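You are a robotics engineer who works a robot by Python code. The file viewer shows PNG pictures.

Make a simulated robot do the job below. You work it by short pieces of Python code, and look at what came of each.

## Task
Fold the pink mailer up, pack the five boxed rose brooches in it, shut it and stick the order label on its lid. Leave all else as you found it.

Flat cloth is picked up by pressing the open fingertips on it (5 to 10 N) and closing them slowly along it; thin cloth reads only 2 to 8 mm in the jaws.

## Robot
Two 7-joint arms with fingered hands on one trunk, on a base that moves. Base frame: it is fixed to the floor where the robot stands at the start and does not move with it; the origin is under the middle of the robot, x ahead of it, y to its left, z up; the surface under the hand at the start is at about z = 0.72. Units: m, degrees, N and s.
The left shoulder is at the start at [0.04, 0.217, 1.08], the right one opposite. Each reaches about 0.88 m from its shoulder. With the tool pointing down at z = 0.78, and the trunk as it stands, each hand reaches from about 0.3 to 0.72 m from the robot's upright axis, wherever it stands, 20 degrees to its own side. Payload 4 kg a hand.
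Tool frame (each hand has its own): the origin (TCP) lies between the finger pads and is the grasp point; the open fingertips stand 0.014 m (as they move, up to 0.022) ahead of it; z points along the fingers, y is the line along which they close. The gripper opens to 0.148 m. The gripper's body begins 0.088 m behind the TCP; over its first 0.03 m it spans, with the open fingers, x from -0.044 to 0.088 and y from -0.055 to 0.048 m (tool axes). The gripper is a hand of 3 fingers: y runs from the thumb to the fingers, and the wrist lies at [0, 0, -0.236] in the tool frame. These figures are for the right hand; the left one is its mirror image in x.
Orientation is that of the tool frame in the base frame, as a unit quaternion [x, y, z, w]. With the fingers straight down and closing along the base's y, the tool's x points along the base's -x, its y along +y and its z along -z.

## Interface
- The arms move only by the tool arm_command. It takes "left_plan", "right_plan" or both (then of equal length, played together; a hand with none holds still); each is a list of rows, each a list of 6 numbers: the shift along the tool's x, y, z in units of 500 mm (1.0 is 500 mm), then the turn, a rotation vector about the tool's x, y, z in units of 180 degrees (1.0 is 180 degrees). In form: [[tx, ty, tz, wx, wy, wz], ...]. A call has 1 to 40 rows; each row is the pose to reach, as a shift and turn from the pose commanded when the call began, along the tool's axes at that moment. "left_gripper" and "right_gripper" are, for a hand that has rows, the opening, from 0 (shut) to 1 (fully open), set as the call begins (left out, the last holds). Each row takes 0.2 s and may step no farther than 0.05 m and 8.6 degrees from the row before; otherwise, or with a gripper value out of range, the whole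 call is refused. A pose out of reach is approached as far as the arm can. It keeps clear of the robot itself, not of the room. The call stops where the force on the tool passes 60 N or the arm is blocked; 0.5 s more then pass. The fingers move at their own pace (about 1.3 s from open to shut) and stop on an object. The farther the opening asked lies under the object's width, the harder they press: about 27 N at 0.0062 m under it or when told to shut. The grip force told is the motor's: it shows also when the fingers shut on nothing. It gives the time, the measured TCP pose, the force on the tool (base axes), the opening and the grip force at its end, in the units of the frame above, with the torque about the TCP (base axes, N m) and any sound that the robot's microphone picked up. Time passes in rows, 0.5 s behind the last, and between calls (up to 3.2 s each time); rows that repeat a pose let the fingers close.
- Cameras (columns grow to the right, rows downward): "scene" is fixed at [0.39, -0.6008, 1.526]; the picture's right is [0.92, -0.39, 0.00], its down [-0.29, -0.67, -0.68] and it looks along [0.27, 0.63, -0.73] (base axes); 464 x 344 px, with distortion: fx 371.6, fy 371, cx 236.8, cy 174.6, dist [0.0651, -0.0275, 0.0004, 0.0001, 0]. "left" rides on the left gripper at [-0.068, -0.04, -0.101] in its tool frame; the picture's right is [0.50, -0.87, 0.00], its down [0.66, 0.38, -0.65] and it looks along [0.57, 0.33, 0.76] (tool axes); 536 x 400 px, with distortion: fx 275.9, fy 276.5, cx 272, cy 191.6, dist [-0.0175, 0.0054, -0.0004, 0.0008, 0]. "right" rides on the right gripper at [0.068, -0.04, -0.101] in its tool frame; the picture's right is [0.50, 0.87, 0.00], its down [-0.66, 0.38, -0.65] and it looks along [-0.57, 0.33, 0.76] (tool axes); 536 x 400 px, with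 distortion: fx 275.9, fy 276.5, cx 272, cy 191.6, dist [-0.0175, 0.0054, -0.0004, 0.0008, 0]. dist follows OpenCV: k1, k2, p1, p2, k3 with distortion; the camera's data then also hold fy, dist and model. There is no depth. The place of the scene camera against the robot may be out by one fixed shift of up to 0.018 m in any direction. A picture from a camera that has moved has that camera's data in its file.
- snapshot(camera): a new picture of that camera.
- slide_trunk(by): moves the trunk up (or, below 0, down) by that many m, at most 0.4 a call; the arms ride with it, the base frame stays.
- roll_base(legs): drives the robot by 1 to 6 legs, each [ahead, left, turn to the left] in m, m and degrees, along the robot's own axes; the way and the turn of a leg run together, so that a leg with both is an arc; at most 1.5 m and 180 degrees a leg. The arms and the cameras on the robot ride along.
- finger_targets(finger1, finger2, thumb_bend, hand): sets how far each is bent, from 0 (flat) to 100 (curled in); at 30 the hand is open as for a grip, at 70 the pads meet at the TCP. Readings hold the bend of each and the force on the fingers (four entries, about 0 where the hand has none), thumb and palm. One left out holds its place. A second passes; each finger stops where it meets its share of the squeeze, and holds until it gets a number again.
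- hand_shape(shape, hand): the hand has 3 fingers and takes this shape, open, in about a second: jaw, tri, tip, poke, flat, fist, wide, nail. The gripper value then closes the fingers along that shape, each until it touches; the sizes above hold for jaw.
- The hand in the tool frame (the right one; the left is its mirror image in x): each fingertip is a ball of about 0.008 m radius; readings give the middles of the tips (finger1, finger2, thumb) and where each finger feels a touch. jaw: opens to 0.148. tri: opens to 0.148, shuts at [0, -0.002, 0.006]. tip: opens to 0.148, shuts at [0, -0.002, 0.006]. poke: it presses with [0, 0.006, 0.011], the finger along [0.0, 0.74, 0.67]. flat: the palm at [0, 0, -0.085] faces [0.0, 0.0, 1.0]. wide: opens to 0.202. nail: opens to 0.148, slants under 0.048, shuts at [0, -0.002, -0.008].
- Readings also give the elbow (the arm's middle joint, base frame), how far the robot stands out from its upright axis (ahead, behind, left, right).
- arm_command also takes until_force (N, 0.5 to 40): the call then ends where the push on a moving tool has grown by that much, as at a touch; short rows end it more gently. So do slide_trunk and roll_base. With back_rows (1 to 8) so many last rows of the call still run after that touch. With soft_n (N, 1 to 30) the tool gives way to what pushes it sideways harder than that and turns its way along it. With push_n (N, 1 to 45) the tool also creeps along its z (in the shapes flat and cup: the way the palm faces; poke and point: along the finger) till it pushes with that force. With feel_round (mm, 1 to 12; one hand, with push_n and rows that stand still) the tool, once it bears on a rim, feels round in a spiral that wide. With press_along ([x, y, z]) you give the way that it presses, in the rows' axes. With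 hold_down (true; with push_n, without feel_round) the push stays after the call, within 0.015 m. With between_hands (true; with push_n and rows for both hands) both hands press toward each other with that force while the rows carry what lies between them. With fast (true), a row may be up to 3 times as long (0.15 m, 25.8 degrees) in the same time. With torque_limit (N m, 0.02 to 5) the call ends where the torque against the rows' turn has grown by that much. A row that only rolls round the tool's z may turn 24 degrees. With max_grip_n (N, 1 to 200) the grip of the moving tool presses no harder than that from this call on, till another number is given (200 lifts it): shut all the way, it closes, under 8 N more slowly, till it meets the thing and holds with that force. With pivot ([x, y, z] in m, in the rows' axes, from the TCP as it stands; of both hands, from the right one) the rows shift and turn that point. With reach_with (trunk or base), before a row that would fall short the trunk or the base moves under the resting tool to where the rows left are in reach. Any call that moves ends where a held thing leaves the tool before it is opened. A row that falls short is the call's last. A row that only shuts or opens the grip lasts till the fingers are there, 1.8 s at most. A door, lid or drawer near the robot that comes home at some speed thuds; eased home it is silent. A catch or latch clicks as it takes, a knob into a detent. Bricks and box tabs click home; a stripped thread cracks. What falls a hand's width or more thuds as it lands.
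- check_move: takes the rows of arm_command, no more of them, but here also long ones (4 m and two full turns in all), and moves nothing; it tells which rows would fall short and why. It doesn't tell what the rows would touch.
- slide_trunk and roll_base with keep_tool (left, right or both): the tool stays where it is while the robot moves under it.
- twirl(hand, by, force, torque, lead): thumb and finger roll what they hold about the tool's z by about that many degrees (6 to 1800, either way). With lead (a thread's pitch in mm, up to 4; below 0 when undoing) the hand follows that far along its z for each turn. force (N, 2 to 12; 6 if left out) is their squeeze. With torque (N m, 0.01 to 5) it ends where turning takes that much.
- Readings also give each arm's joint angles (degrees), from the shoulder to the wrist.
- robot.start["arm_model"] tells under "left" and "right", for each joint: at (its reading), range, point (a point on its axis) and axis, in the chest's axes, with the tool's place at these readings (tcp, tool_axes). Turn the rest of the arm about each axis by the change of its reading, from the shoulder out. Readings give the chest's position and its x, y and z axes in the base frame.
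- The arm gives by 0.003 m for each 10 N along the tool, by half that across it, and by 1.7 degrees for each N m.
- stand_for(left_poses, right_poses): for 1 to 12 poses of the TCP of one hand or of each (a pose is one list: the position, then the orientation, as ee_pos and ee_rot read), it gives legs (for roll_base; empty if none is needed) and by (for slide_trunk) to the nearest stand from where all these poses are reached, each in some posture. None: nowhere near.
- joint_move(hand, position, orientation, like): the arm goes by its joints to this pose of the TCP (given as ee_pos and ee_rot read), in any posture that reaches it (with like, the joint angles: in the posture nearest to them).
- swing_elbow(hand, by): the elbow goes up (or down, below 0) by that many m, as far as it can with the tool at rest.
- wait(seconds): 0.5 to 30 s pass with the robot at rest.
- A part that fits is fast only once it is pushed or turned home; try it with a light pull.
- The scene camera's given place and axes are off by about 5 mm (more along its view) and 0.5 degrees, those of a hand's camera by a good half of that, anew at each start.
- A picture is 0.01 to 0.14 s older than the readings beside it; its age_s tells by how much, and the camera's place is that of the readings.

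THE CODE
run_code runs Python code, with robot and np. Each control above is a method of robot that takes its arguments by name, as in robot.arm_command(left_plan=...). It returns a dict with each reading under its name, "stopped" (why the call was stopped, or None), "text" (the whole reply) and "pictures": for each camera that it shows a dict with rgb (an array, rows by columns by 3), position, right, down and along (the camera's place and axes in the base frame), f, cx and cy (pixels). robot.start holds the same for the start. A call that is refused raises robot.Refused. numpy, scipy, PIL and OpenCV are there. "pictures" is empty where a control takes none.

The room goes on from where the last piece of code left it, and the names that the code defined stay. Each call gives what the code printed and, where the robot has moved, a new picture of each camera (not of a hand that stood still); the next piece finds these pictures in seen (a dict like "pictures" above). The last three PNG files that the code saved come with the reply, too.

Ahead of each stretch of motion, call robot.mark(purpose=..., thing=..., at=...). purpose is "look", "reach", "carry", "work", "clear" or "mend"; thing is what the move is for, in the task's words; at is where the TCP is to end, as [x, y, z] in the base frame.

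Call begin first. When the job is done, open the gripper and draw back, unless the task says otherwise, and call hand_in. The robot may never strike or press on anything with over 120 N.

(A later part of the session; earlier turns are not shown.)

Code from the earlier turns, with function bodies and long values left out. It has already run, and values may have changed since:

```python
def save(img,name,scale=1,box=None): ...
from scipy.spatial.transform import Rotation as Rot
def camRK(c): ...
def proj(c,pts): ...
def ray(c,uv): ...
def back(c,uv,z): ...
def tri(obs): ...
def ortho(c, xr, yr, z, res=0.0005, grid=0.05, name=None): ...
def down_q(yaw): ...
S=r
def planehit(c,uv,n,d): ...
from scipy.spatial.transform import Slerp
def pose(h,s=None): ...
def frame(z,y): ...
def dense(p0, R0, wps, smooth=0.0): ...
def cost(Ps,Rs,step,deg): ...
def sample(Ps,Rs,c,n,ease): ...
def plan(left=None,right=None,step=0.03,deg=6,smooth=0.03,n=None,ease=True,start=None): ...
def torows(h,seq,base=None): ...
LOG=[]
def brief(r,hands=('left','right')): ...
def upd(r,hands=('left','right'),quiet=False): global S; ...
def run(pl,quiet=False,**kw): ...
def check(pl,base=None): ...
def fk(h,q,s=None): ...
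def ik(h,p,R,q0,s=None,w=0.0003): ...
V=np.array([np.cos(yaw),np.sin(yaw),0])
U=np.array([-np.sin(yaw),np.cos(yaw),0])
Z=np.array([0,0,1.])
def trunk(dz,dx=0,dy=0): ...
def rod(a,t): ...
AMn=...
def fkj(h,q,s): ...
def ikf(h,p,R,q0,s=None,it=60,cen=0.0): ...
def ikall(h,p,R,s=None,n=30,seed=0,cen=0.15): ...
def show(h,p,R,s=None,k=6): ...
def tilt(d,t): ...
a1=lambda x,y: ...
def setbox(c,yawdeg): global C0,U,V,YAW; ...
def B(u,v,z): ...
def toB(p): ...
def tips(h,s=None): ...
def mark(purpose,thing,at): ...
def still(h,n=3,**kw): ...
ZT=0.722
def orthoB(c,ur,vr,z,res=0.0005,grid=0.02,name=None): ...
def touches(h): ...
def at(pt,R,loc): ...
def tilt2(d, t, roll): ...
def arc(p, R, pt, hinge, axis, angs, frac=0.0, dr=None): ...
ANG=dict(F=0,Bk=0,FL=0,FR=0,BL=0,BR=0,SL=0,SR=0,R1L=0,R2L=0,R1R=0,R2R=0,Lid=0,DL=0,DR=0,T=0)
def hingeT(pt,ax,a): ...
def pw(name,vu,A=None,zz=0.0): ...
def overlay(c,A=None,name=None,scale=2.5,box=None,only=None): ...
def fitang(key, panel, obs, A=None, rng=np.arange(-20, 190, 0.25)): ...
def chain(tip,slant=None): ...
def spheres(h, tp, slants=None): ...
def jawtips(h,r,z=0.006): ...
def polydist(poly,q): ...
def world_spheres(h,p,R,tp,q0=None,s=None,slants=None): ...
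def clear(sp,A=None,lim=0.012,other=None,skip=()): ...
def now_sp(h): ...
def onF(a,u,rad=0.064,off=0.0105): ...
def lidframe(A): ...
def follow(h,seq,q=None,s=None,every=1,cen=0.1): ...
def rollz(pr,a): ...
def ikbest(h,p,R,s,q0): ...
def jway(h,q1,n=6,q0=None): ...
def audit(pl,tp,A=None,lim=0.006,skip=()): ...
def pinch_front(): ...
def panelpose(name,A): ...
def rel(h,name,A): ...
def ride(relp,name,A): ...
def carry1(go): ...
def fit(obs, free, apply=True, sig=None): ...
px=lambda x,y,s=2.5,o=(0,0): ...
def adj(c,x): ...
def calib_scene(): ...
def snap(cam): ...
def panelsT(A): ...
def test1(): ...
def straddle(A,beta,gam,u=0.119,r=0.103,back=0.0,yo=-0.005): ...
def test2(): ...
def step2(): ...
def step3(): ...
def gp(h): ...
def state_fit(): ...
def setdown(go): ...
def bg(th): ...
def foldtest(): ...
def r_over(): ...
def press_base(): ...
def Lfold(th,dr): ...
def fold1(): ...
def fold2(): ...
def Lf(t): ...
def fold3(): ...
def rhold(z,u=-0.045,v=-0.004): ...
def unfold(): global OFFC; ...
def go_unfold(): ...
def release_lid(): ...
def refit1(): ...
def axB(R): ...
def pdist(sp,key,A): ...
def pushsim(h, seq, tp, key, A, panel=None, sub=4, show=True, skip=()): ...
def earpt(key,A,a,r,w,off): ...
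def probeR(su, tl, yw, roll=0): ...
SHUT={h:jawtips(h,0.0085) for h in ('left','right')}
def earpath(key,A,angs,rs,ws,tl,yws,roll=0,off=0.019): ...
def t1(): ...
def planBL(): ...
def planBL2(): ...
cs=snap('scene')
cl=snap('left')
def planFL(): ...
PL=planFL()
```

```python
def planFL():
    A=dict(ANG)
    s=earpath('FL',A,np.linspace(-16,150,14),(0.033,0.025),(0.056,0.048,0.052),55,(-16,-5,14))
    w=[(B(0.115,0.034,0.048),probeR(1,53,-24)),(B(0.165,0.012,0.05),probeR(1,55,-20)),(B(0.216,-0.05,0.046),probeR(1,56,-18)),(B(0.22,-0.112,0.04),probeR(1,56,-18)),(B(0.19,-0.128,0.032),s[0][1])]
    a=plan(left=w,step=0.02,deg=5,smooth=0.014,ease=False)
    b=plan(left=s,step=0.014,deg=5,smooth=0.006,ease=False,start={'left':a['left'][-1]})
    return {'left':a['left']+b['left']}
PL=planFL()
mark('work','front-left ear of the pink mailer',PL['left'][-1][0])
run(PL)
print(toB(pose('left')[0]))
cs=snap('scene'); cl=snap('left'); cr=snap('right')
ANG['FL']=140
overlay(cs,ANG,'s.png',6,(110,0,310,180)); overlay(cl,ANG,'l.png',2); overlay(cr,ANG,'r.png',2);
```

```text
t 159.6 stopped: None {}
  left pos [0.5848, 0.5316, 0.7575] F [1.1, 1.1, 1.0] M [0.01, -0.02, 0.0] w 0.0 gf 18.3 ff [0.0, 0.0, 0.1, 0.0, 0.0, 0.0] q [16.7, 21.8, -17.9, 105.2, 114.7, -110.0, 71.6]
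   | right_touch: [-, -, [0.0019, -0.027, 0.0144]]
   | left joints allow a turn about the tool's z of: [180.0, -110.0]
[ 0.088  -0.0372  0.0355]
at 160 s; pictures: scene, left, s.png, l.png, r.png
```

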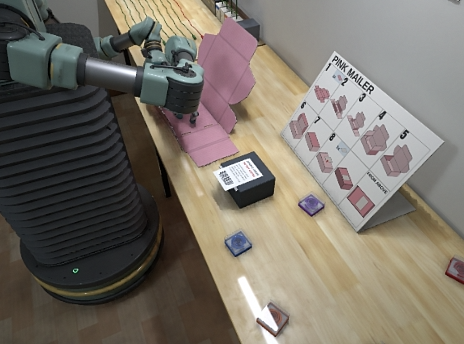

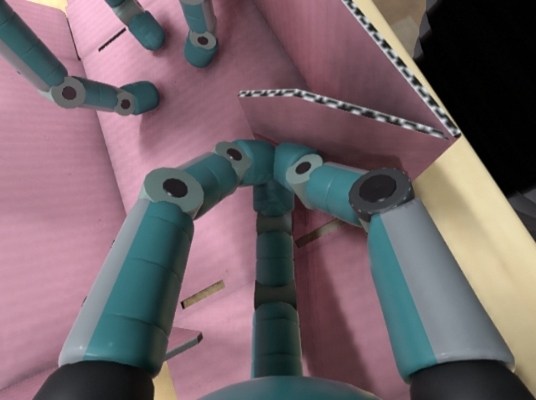

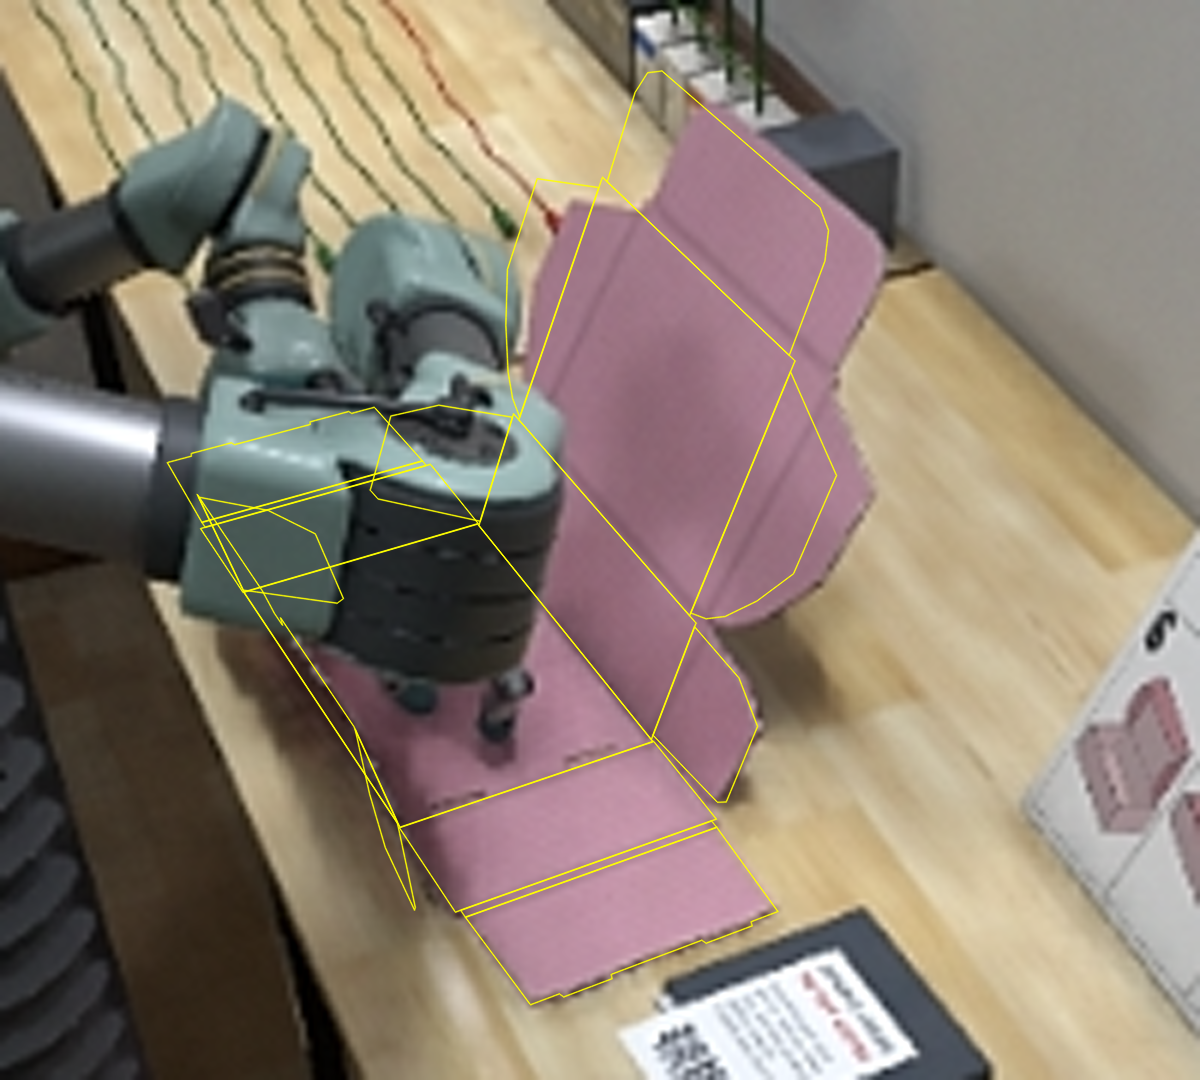

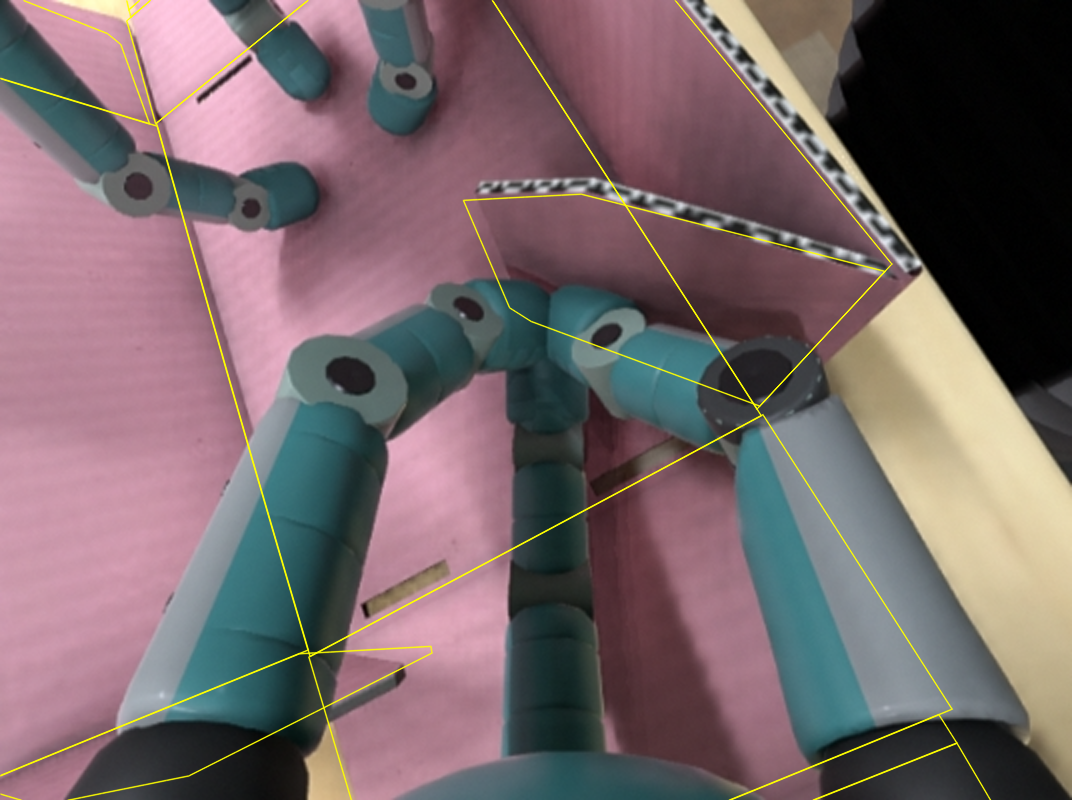

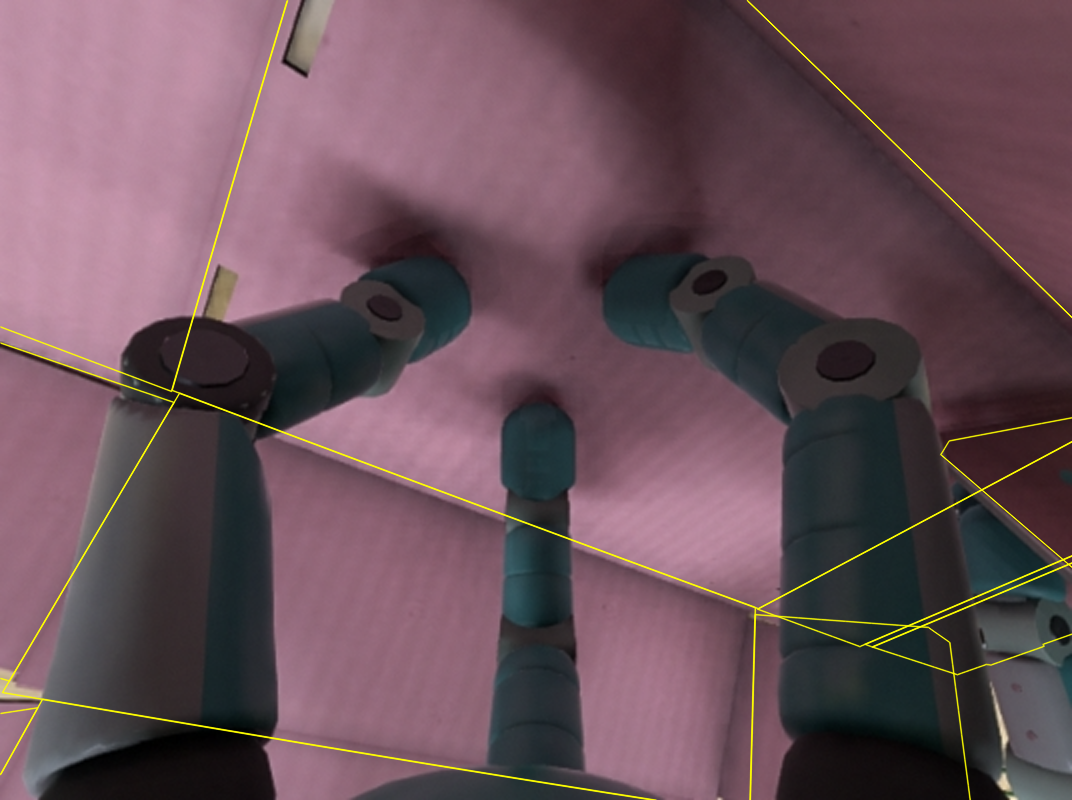

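```python
for i,r in enumerate(LOG):
    if r.get('left_shape')=='nail':
        p,R=pose('left',r); T=tips('left',r); m=(T[0]+T[2])/2
        print(i,r['t'],r['stopped'],'mid',m.round(4),'z3',T[1,2].round(4),'F',r['left_force'],'tz',R.apply([0,0,1]).round(2),'w',r['left_gripper_width'],'touch',r.get('left_touch'))
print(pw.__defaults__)
```

```text
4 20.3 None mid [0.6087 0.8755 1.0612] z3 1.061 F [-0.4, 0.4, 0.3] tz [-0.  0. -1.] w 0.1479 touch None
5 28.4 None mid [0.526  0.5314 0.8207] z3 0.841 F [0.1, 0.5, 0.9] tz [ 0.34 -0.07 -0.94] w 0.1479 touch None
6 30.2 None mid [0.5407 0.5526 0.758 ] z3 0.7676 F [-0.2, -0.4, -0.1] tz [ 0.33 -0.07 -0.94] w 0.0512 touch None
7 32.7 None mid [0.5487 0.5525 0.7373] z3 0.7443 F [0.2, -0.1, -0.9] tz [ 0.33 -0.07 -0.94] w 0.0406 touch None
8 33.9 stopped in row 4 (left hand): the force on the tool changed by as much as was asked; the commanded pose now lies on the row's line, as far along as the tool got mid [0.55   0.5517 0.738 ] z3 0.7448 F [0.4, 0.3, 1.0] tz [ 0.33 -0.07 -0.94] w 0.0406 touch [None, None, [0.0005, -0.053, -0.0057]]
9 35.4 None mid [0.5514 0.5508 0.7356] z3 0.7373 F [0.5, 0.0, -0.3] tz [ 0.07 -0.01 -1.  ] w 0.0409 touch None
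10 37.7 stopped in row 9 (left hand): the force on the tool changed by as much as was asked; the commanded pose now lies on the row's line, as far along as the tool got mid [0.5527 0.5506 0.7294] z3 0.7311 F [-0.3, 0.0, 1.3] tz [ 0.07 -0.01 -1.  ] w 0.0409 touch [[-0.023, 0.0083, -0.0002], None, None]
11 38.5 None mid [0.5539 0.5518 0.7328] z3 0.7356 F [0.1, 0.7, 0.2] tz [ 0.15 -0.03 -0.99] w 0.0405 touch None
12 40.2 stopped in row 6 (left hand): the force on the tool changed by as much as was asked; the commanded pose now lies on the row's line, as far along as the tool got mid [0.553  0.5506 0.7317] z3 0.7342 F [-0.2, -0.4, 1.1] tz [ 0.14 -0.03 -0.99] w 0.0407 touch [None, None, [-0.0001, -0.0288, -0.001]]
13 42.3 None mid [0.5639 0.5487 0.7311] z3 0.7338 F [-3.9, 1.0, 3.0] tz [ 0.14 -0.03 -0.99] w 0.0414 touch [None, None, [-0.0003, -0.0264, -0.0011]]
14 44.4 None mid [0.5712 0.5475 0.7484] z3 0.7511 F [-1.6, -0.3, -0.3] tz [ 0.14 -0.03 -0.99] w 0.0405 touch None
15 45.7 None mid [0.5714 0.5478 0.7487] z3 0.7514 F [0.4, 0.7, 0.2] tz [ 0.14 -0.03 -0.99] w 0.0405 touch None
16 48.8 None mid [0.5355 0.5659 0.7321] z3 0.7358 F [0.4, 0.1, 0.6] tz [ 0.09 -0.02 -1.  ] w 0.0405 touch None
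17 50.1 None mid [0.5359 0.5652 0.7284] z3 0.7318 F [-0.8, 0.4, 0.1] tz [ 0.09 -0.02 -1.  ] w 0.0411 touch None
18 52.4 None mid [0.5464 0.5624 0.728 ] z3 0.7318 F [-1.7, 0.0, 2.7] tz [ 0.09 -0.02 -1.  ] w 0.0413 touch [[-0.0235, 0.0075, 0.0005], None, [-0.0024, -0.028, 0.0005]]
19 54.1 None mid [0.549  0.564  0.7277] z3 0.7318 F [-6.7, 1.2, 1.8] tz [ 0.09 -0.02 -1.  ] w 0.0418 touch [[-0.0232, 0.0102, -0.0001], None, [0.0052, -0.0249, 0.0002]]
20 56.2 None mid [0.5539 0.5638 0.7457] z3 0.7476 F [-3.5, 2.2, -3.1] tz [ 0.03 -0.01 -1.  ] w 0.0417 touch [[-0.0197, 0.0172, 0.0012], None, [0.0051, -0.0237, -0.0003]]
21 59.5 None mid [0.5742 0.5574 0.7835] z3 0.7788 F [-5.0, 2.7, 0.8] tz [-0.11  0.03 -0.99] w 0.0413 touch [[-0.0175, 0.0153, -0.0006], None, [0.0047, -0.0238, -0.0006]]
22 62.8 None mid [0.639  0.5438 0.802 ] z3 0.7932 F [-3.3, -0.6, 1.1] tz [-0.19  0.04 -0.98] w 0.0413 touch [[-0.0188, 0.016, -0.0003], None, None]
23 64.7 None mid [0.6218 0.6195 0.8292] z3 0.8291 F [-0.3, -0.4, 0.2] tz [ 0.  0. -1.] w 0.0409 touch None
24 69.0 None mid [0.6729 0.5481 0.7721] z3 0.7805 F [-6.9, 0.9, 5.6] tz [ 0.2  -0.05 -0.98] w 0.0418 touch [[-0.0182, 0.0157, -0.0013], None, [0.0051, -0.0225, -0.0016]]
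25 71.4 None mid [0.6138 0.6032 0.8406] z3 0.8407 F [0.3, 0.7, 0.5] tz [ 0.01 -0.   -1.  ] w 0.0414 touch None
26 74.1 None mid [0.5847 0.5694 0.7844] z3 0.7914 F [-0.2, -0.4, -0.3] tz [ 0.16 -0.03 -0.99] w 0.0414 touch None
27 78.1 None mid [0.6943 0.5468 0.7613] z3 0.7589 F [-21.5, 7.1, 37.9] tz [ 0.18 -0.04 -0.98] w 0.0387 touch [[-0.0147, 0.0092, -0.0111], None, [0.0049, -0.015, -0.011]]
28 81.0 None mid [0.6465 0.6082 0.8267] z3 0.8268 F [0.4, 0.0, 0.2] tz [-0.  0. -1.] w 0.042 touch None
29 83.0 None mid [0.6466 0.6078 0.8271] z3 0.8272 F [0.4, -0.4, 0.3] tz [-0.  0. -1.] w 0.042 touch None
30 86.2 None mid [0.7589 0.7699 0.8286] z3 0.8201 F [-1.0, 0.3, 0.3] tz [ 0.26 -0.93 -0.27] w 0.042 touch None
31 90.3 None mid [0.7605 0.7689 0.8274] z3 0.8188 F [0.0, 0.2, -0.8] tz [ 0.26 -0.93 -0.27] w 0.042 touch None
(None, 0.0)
at 160 s; pictures: none, as the robot has not moved
```

```python
ANG.update(Bk=60,F=76,FL=72,BL=70)
RSL=tilt2(-U,7,-60)
print('tips in (u,v,z)',np.array([[RSL.apply(t)@e for e in (U,V,Z)] for t in jawtips('left',0.022,-0.0078)]).round(4))
def planOut():
    w=[(B(0.125,-0.016,0.044),probeR(1,52,8)),(B(0.185,0.0,0.062),Slerp([0,1],Rot.concatenate([probeR(1,52,8),RSL]))(0.35)),(B(0.28,0.0,0.045),RSL)]
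    return plan(left=w,step=0.024,deg=6.2,smooth=0.02)
PL=planOut()
audit(PL,SHUT,ANG,0.006); follow('left',PL['left'],every=3); check(PL)
print(clear(world_spheres('left',*PL['left'][-1],jawtips('left',0.082)),ANG,0.03))
```

```text
tips in (u,v,z) [[-0.0209  0.      0.0104]
 [ 0.0119  0.0191  0.0064]
 [ 0.0119 -0.0191  0.0064]]
audit 11 rows:
  0 l: th-mid:FL=-9 f2-mid:FL=-4 th-prox:FL=-2 f2-prox:FL=4
  1 l: th-mid:FL=-9 th-tip:FL=-3 f2-mid:FL=-2 f2-tip:FL=-2
  2 l: th-tip:FL=-9 th-mid:FL=-1 f2-tip:FL=-1
  3 l: th-tip:FL=3
0 [0.591 0.545 0.76 ] [  18.   25.  -19.  105.  114. -106.   70.] 0.0 [0.36 0.84 0.82]
3 [0.607 0.603 0.775] [  25.   37.  -27.  107.  115. -103.   69.] 0.0 [0.38 0.9  0.87]
6 [0.607 0.67  0.777] [  38.   47.  -42.  111.  113. -107.   69.] 0.0 [0.41 0.95 0.94]
9 [0.602 0.716 0.769] [  46.   53.  -56.  116.  107. -109.   68.] 0.0 [0.42 0.97 0.98]
10 [0.601 0.727 0.767] [  48.   54.  -60.  117.  105. -109.   68.] 0.0 [0.42 0.97 0.98]
every row is in reach
left fingertips at the last pose, as now bent (base frame): [[0.6, 0.719, 0.763], [0.605, 0.729, 0.76], [0.595, 0.728, 0.761]]
th-tip:table=27 f2-tip:table=27
at 160 s; pictures: scene
```

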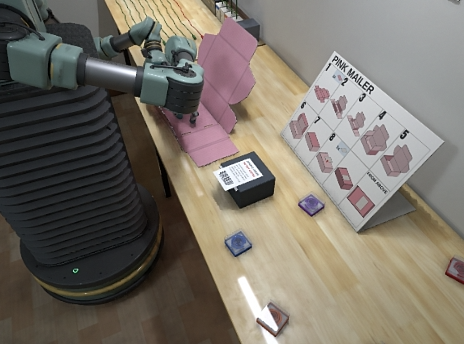

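```python
mark('reach','left side flap of the pink mailer',B(0.28,0,0.014))
run(PL)
upd(robot.hand_shape(shape='nail',hand='left'),('left',))
cs=snap('scene'); cl=snap('left'); cr=snap('right')
overlay(cs,ANG,'s.png',6,(110,0,310,180)); overlay(cl,ANG,'l.png',2); overlay(cr,ANG,'r.png',2);
```

```text
t 162.4 stopped: None {}
  left pos [0.5985, 0.7268, 0.7676] F [-0.6, 0.1, -0.2] M [0.01, 0.01, -0.06] w 0.0 gf 17.7 ff [0.0, 0.1, 0.0, 0.1, 0.1, 0.1] q [32.3, 44.0, -34.2, 118.2, 113.7, -135.9, 77.2]
   | right_touch: [[0.0241, 0.0083, 0.0154], -, [0.0021, -0.0281, 0.0136]]
   | left joints allow a turn about the tool's z of: [260.0, -100.0]
t 163.3 stopped: None {}
  left pos [0.5983, 0.7268, 0.7674] F [-0.1, 0.2, 0.2] M [-0.02, 0.0, -0.05] w 0.1408 gf 0.2 ff [0.0, 0.0, 0.0, 0.0, 0.1, 0.1] q [32.3, 44.0, -34.2, 118.2, 113.7, -135.9, 77.3]
   | right_touch: [[0.0243, 0.0091, 0.0145], -, [0.0023, -0.0283, 0.0149]]
at 163 s; pictures: scene, left, s.png, l.png, r.png
```

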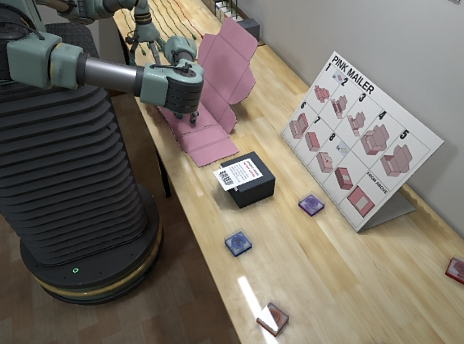

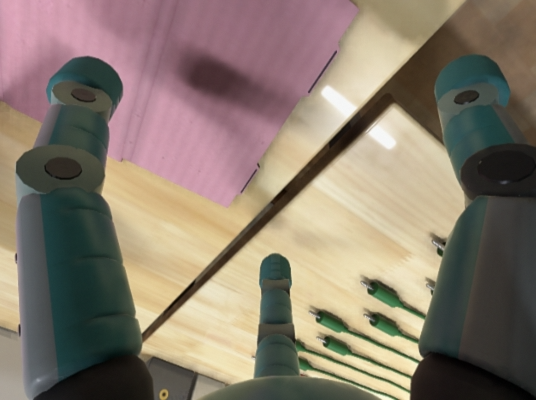

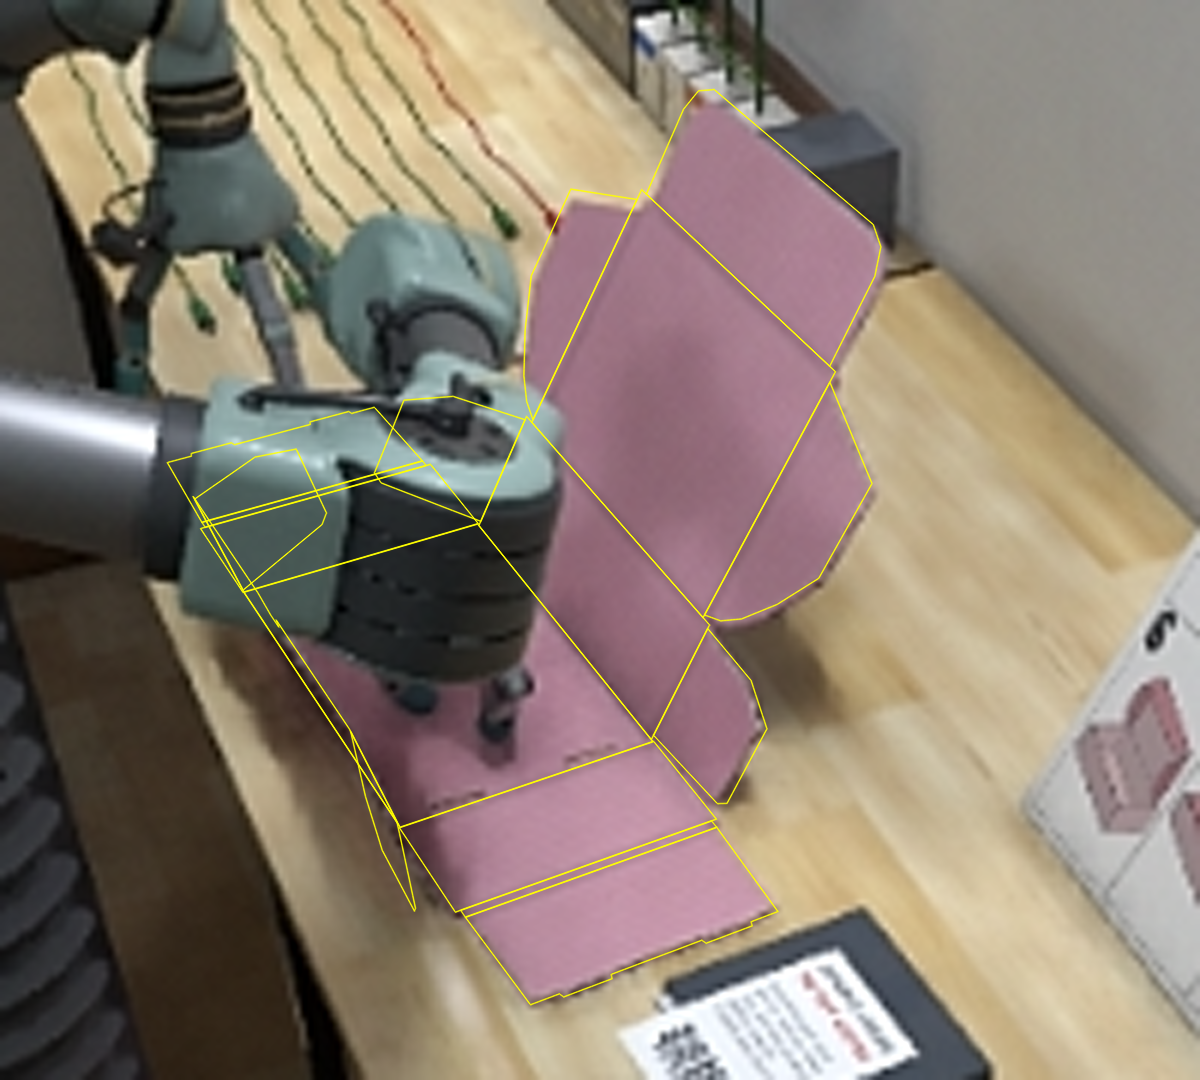

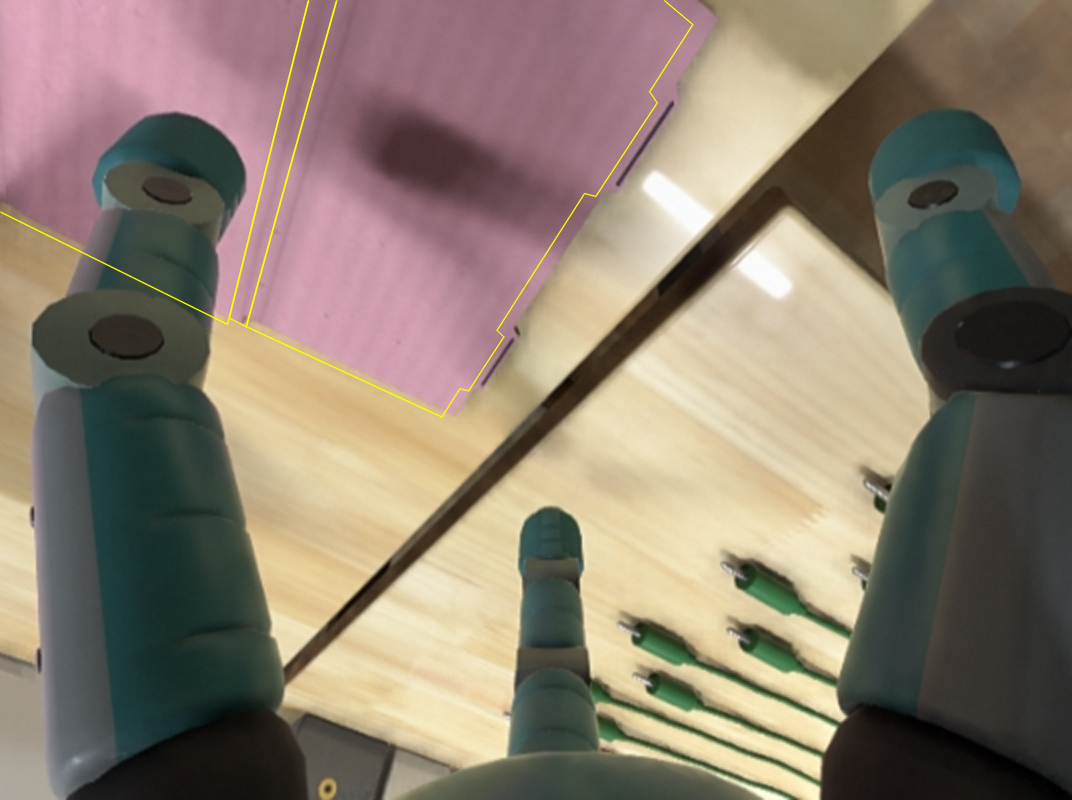

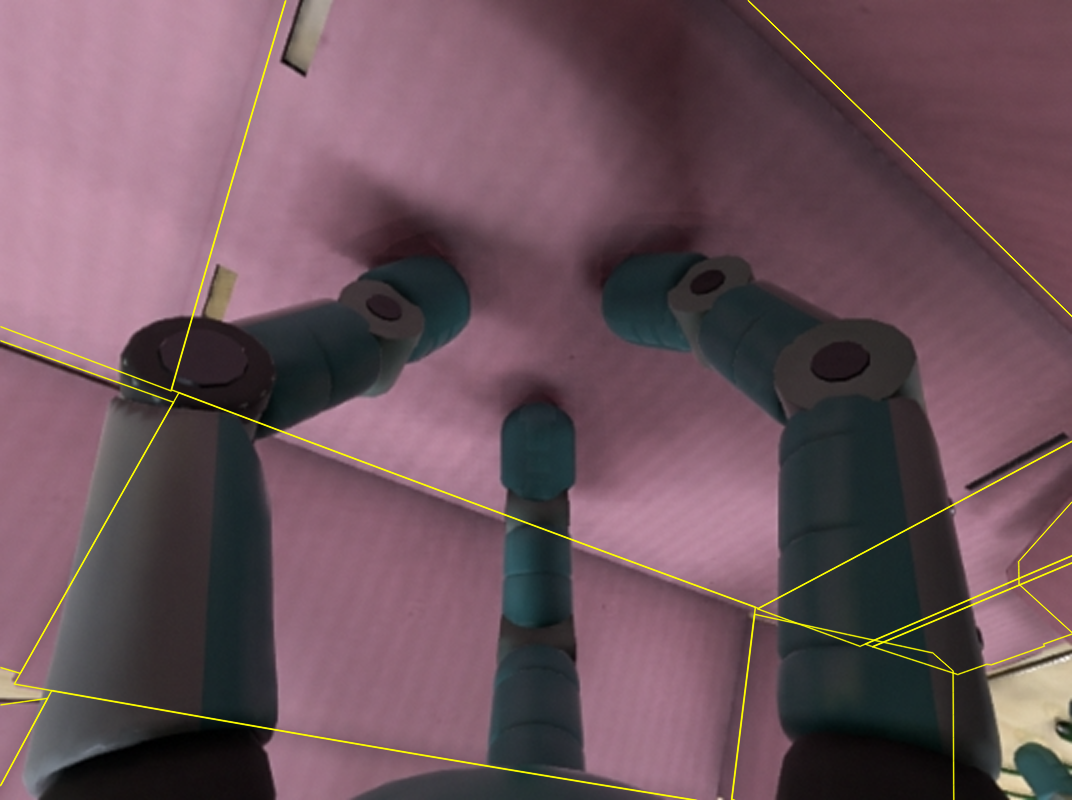

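```python
orthoB(cl,(0.18,0.36),(-0.1,0.1),0.0,res=0.00025,grid=0.01,name='o.png');
l2=lambda x,y:px(x,y,2)
print(toB(back(cl,[l2(717,17),l2(455,416),l2(673,100),l2(617,186),l2(513,340),l2(484,386),l2(600,202),l2(515,326)],ZT)).round(4))
print(toB(back(cl,[l2(740,208),l2(560,385),l2(870,62)],0.7202)).round(4))
```

```text
[[ 0.2788 -0.0748  0.    ]
 [ 0.2791  0.0677  0.    ]
 [ 0.281  -0.0564  0.    ]
 [ 0.2814 -0.0323  0.    ]
 [ 0.2813  0.0264  0.    ]
 [ 0.2818  0.0489  0.    ]
 [ 0.28   -0.0263  0.    ]
 [ 0.2793  0.0214  0.    ]]
[[ 0.3129 -0.0447 -0.0018]
 [ 0.304   0.0345 -0.0018]
 [ 0.3143 -0.0859 -0.0018]]
at 163 s; pictures: o.png
```

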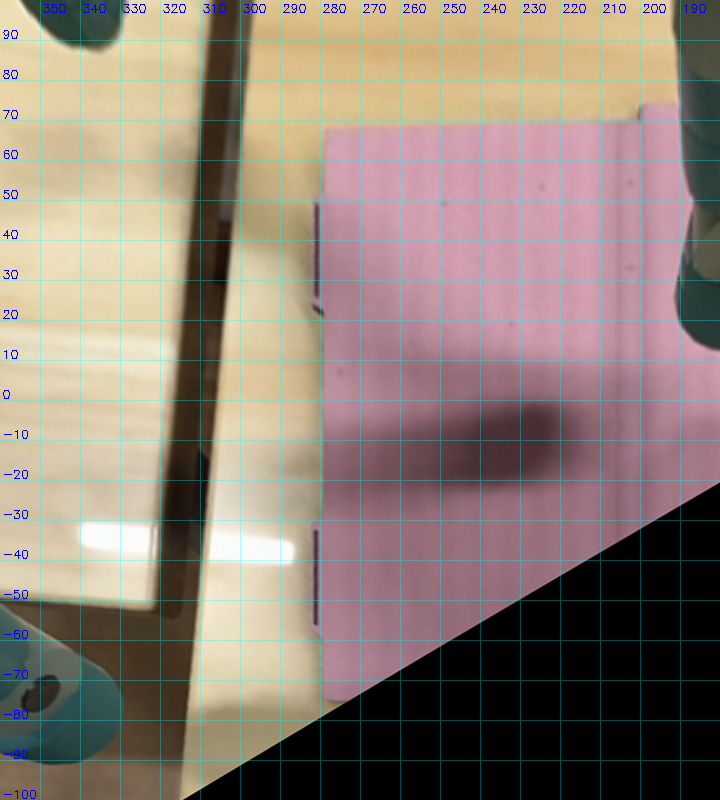

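```python
def nailmid(h):
    T=tips(h); b=toB(T); i=np.argsort(np.abs(b[:,0]))[1:]; return T[i].mean(0)
NAILT=jawtips('left',0.0225,-0.0078); NM=(NAILT[1]+NAILT[2])/2
PL=plan(left=[at(B(0.293,-0.001,0.025),RSL,NM),at(B(0.293,-0.001,0.0072),RSL,NM)],step=0.004,smooth=0.004)
print(len(PL['left']))
run(PL,left_gripper=0.2)
print(toB(tips('left')).round(4),S['left_fingertips'])
```

```text
12
t 166.5 stopped: None {}
  left pos [0.5986, 0.7273, 0.722] F [0.8, -0.3, 0.2] M [-0.02, 0.02, -0.01] w 0.0298 gf 0.0 ff [0.0, 0.0, 0.0, 0.0, 0.0, 0.1] q [25.1, 39.6, -30.2, 114.4, 103.9, -133.9, 69.1]
   | right_touch: [[0.0239, 0.0094, 0.0159], -, [0.0006, -0.0276, 0.0143]]
   | left joints allow a turn about the tool's z of: [250.0, -100.0]
[[ 0.2589 -0.002   0.0108]
 [ 0.293   0.0182  0.0071]
 [ 0.2934 -0.0214  0.0064]] [[-0.0202, 0.0114, -0.0081], [0.0196, 0.0119, -0.0085], [0.0004, -0.0227, -0.0078]]
at 166 s; pictures: scene, left
```

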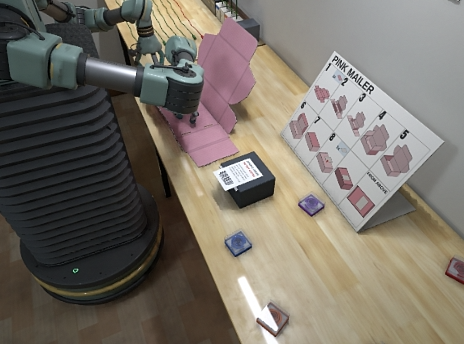

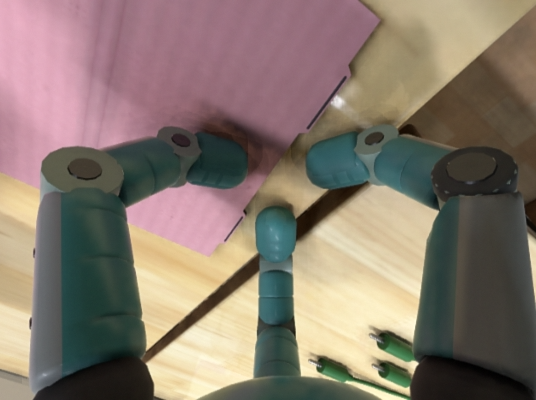

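```python
def shift(h,d,n,**kw):
    p,R=pose(h); rows=[list(map(float,np.r_[R.inv().apply(np.array(d)*(i+1)/n)/0.5,0,0,0])) for i in range(n)]
    return upd(robot.arm_command(**{h+'_plan':rows},**kw),(h,))
mark('work','left side flap of the pink mailer',pose('left')[0]-0.01*U)
shift('left',-0.009*U,7,push_n=2.5)
print(toB(tips('left')).round(4),touches('left'))
```

```text
t 168.6 stopped: None {}
  left pos [0.6011, 0.7189, 0.7203] F [0.5, 1.7, 4.2] M [0.07, 0.03, -0.04] w 0.0301 gf 0.0 ff [0.0, 1.4, 0.1, 0.1, 2.3, 0.0] q [25.7, 38.8, -31.5, 114.3, 103.3, -134.0, 70.2]
   | left_touch: [-, [0.0181, 0.0049, -0.0015], [0.0033, -0.0244, -0.0007]]
   | right_touch: [[0.0241, 0.0093, 0.0152], -, [0.0019, -0.0291, 0.0141]]
   | left joints allow a turn about the tool's z of: [250.0, -100.0]
[[ 0.2502 -0.0004  0.0091]
 [ 0.2851  0.0186  0.0051]
 [ 0.2848 -0.0198  0.0047]] [None, array([ 0.2857,  0.013 , -0.0018]), array([ 0.2873, -0.0198, -0.0028])]
at 169 s; pictures: scene, left
```

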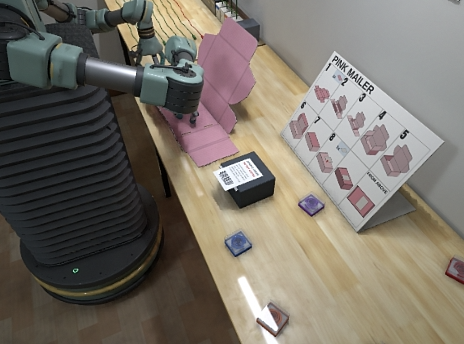

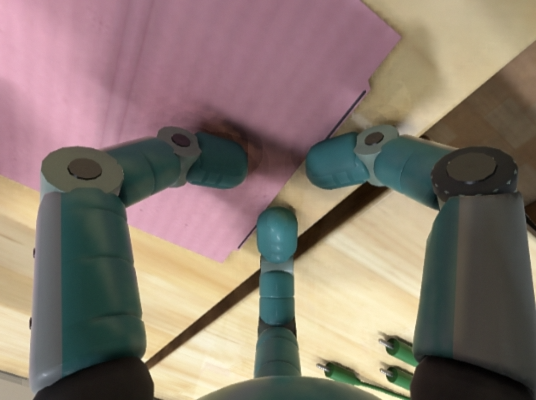

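```python
shift('left',-0.003*U,4,push_n=2.5)
print(toB(tips('left')).round(4),touches('left'))
save(snap('left')['rgb'],'l.png',4,(170,100,400,280))
```

```text
t 170.1 stopped: None {}
  left pos [0.6011, 0.719, 0.7219] F [-0.3, 4.7, 2.6] M [0.05, 0.03, -0.04] w 0.0301 gf 0.0 ff [0.0, 1.7, 0.0, 0.0, 5.9, 0.0] q [26.2, 38.7, -32.1, 114.3, 103.5, -134.2, 70.7]
   | left_touch: [-, [0.0164, 0.0092, 0.0004], [-0.0018, -0.0187, -0.0001]]
   | right_touch: [[0.024, 0.0081, 0.0155], -, [0.002, -0.0289, 0.0154]]
   | left joints allow a turn about the tool's z of: [250.0, -100.0]
[[ 0.2503 -0.0004  0.0106]
 [ 0.2849  0.0209  0.0065]
 [ 0.2849 -0.0198  0.0063]] [None, array([ 0.282 ,  0.0159, -0.0016]), array([ 0.2801, -0.0174, -0.0009])]
at 170 s; pictures: scene, l.png
```

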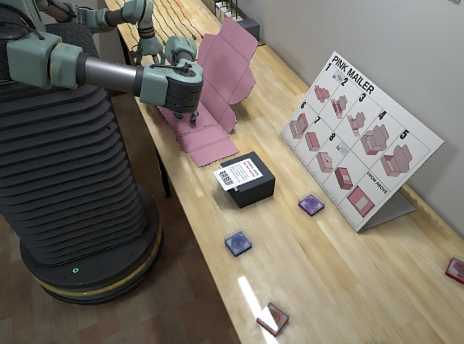

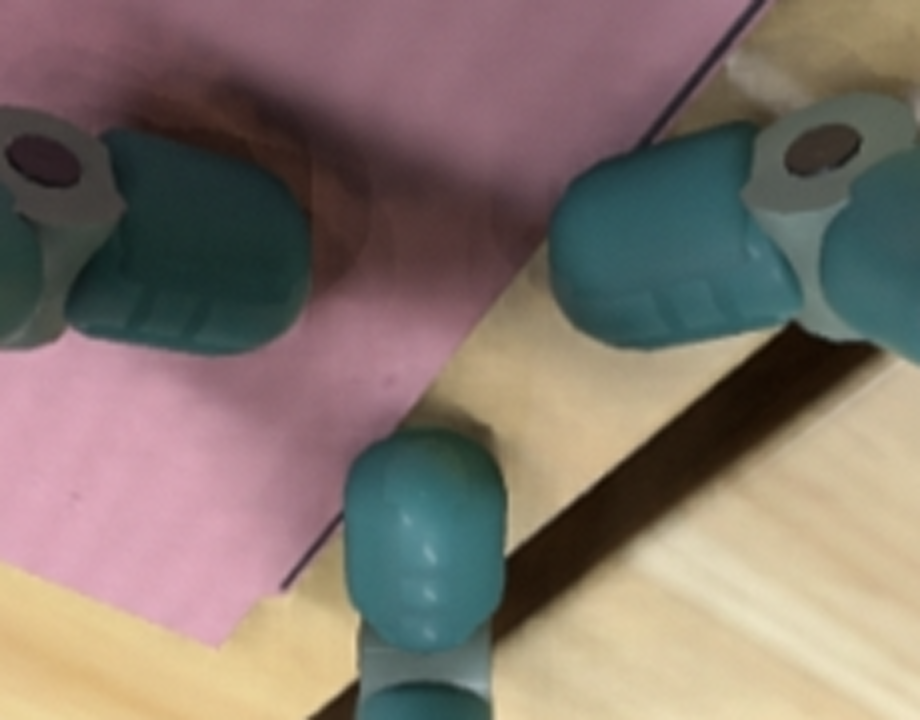

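```python
def sideE(su,al,de,L=0.0765):
    a,d=np.radians([al,de]); e=lambda x:su*U*np.cos(x)+Z*np.sin(x)
    return B(su*0.1205,0,-0.0009)+0.075*e(a)+0.006*e(a+d/2)+L*e(a+d)
def nailstate(h):
    p,R=pose(h); su=1 if h=='left' else -1
    E=sideE(su,0,0)+V*toB(nailmid(h))[1]
    return dict(loc=R.inv().apply(E-p),R=R,dv=V*toB(nailmid(h))[1],su=su)
def nailpath(ns,als,des,rots,pre):
    su=ns['su']; out=[]
    for al,de,ro,pr in np.broadcast(als,des,rots,pre):
        E=sideE(su,al,de)+ns['dv']; d=E-B(su*0.1205,0,0)-ns['dv']; E=E-d/np.linalg.norm(d)*pr
        out.append(at(E,Rot.from_rotvec(su*V*np.radians(ro))*ns['R'],ns['loc']))
    return out
NS=nailstate('left'); print(NS['loc'])
def lift1():
    s=nailpath(NS,[0,0.6,1.6,3,5,7,9.5,12],0,[0,0,0,0.3,0.6,1,1.5,2],[0.0008,0.001,0.001,0.001,0.001,0.001,0.001,0.001])
    print([toB(p).round(4) for p,R in s][::3],axB(s[-1][1])[2])
    return {'left':s}
PL=lift1()
mark('work','left side wall of the pink mailer',sideE(1,65,0))
run(PL)
print(toB(tips('left')).round(4),touches('left'))
save(snap('left')['rgb'],'l.png',2)
```

```text
[ 0.0053 -0.0021  0.0001]
[array([ 0.2716, -0.0003, -0.0001]), array([ 0.2712, -0.0003,  0.0081]), array([ 0.2692, -0.0003,  0.0256])] [-0.08  0.   -1.  ]
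t 172.4 stopped: None {}
  left pos [0.6007, 0.7143, 0.7517] F [-0.8, 4.5, 0.9] M [-0.04, -0.04, -0.06] w 0.03 gf 0.0 ff [0.0, 1.0, 0.0, 0.1, 4.0, 0.0] q [33.8, 41.8, -39.1, 117.2, 110.6, -136.4, 79.3]
   | left_touch: [-, [0.0137, 0.0135, -0.0002], [-0.0045, -0.0176, -0.0007]]
   | right_touch: [[0.0252, 0.0093, 0.0158], -, [0.0011, -0.0281, 0.0142]]
   | left joints allow a turn about the tool's z of: [260.0, -100.0]
[[ 0.2453 -0.0015  0.0397]
 [ 0.2802  0.0185  0.0365]
 [ 0.2801 -0.0206  0.0366]] [None, array([0.2728, 0.0174, 0.0294]), array([ 0.2728, -0.0187,  0.03  ])]
at 172 s; pictures: scene, left, l.png
```

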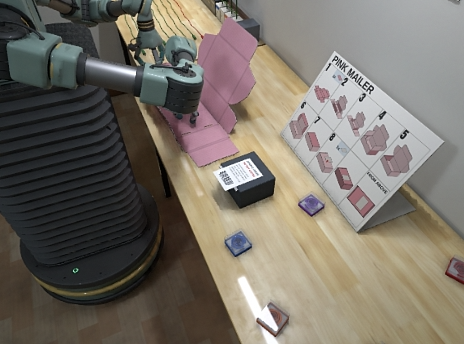

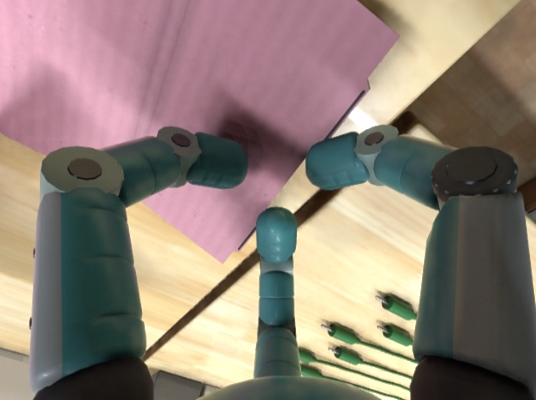

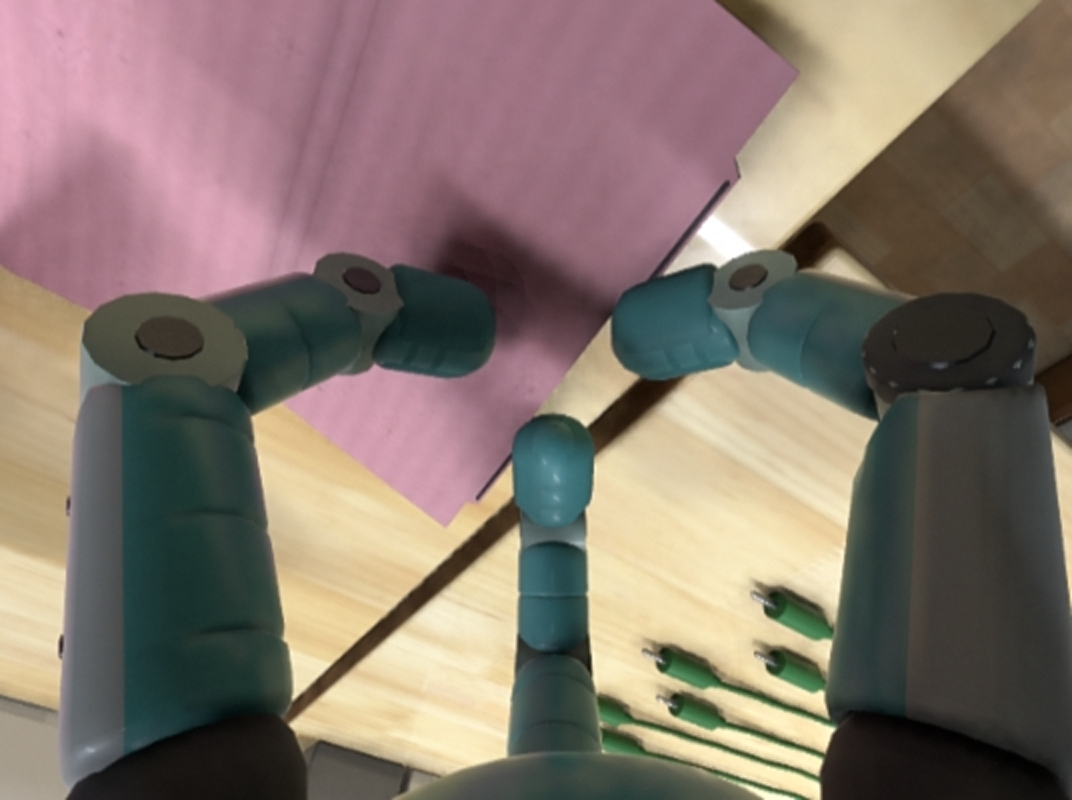

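```python
def nailstate2(h):
    p,R=pose(h); su=1 if h=='left' else -1
    t=np.mean([x for x in touches(h) if x is not None],0); E=B(*t)
    d=np.array([su*t[0]-0.1205,t[2]+0.0009]); 
    return dict(loc=R.inv().apply(E-p),R=R,dv=V*t[1],su=su,L=np.linalg.norm(d)-0.081,al=np.degrees(np.arctan2(d[1],d[0])))
def nailpath(ns,als,des,rots,pre):
    su=ns['su']; out=[]
    for al,de,ro,pr in np.broadcast(als,des,rots,pre):
        E=sideE(su,al,de,ns['L'])+ns['dv']; d=E-B(su*0.1205,0,0)-ns['dv']; E=E-d/np.linalg.norm(d)*pr
        out.append(at(E,Rot.from_rotvec(su*V*np.radians(ro))*ns['R'],ns['loc']))
    return out
NS=nailstate2('left'); print(NS)
def lift2():
    n=14; s=nailpath(NS,np.linspace(NS['al'],68,n+1)[1:],0,np.linspace(0,8,n+1)[1:],np.linspace(0.0003,0.002,n))
    print(axB(s[-1][1])[2]); return {'left':s}
PL=lift2()
audit(PL,{},lambda i:dict(ANG,SL=NS['al']+(68-NS['al'])*(i+1)/14),0.008,skip=('R2L',)); follow('left',PL['left'],every=4); check(PL)
```

```text
{'loc': array([ 0.0046, -0.002 , -0.0004]), 'R': Rotation.from_matrix(array([[ 0.4047,  0.9144,  0.0058],
                            [ 0.9115, -0.4029, -0.0821],
                            [-0.0728,  0.0385, -0.9966]])), 'dv': array([-0.0006, -0.0001, -0.    ]), 'su': 1, 'L': np.float64(0.0743517852113003), 'al': np.float64(11.373060883457809)}
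[ 0.06 -0.   -1.  ]
audit 14 rows:
0 [0.601 0.711 0.762] [  40.   45.  -47.  117.  109. -129.   78.] 0.0 [0.42 0.93 0.93]
4 [0.603 0.694 0.802] [  62.   48.  -71.  119.  112. -116.   82.] 0.0 [0.47 0.95 1.01]
8 [0.606 0.666 0.835] [  78.   44.  -86.  119.  116. -111.   87.] 0.0 [0.51 0.93 1.07]
12 [0.61  0.63  0.858] [  88.   37.  -95.  118.  120. -106.   91.] 0.0 [0.54 0.89 1.12]
13 [0.611 0.62  0.863] [  90.   35.  -97.  117.  121. -106.   92.] 0.0 [0.55 0.88 1.13]
every row is in reach
left fingertips at the last pose, as now bent (base frame): [[0.614, 0.594, 0.871], [0.63, 0.63, 0.873], [0.591, 0.626, 0.873]]
at 172 s; pictures: scene
```

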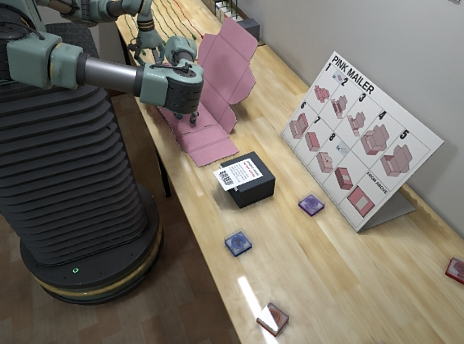

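```python
print(AMn['left']['rg'])
run(PL)
print(toB(tips('left')).round(4),touches('left'))
ANG.update(SL=68,FL=80,BL=78)
cs=snap('scene'); cl=snap('left'); cr=snap('right')
overlay(cs,ANG,'s.png',6,(110,0,310,180)); overlay(cl,ANG,'l.png',2); overlay(cr,ANG,'r.png',2);
```

```text
[[ -66.  170.]
 [ -23.  147.]
 [-147.  147.]
 [   2.  144.]
 [-164.  164.]
 [-164.  164.]
 [-172.  172.]]
t 175.8 stopped: None {}
  left pos [0.6114, 0.6174, 0.864] F [-0.2, 0.4, 0.0] M [0.0, -0.01, 0.0] w 0.0298 gf 0.2 ff [0.0, 0.0, 0.1, 0.1, 0.0, 0.1] q [71.1, 32.8, -70.6, 118.1, 132.4, -138.5, 110.7]
   | right_touch: [-, -, [0.0021, -0.0268, 0.0136]]
   | left joints allow a turn about the tool's z of: [300.0, -80.0]
[[ 0.1467 -0.0015  0.1488]
 [ 0.1817  0.0183  0.1505]
 [ 0.1816 -0.0207  0.1504]] []
at 176 s; pictures: scene, left, s.png, l.png, r.png
```

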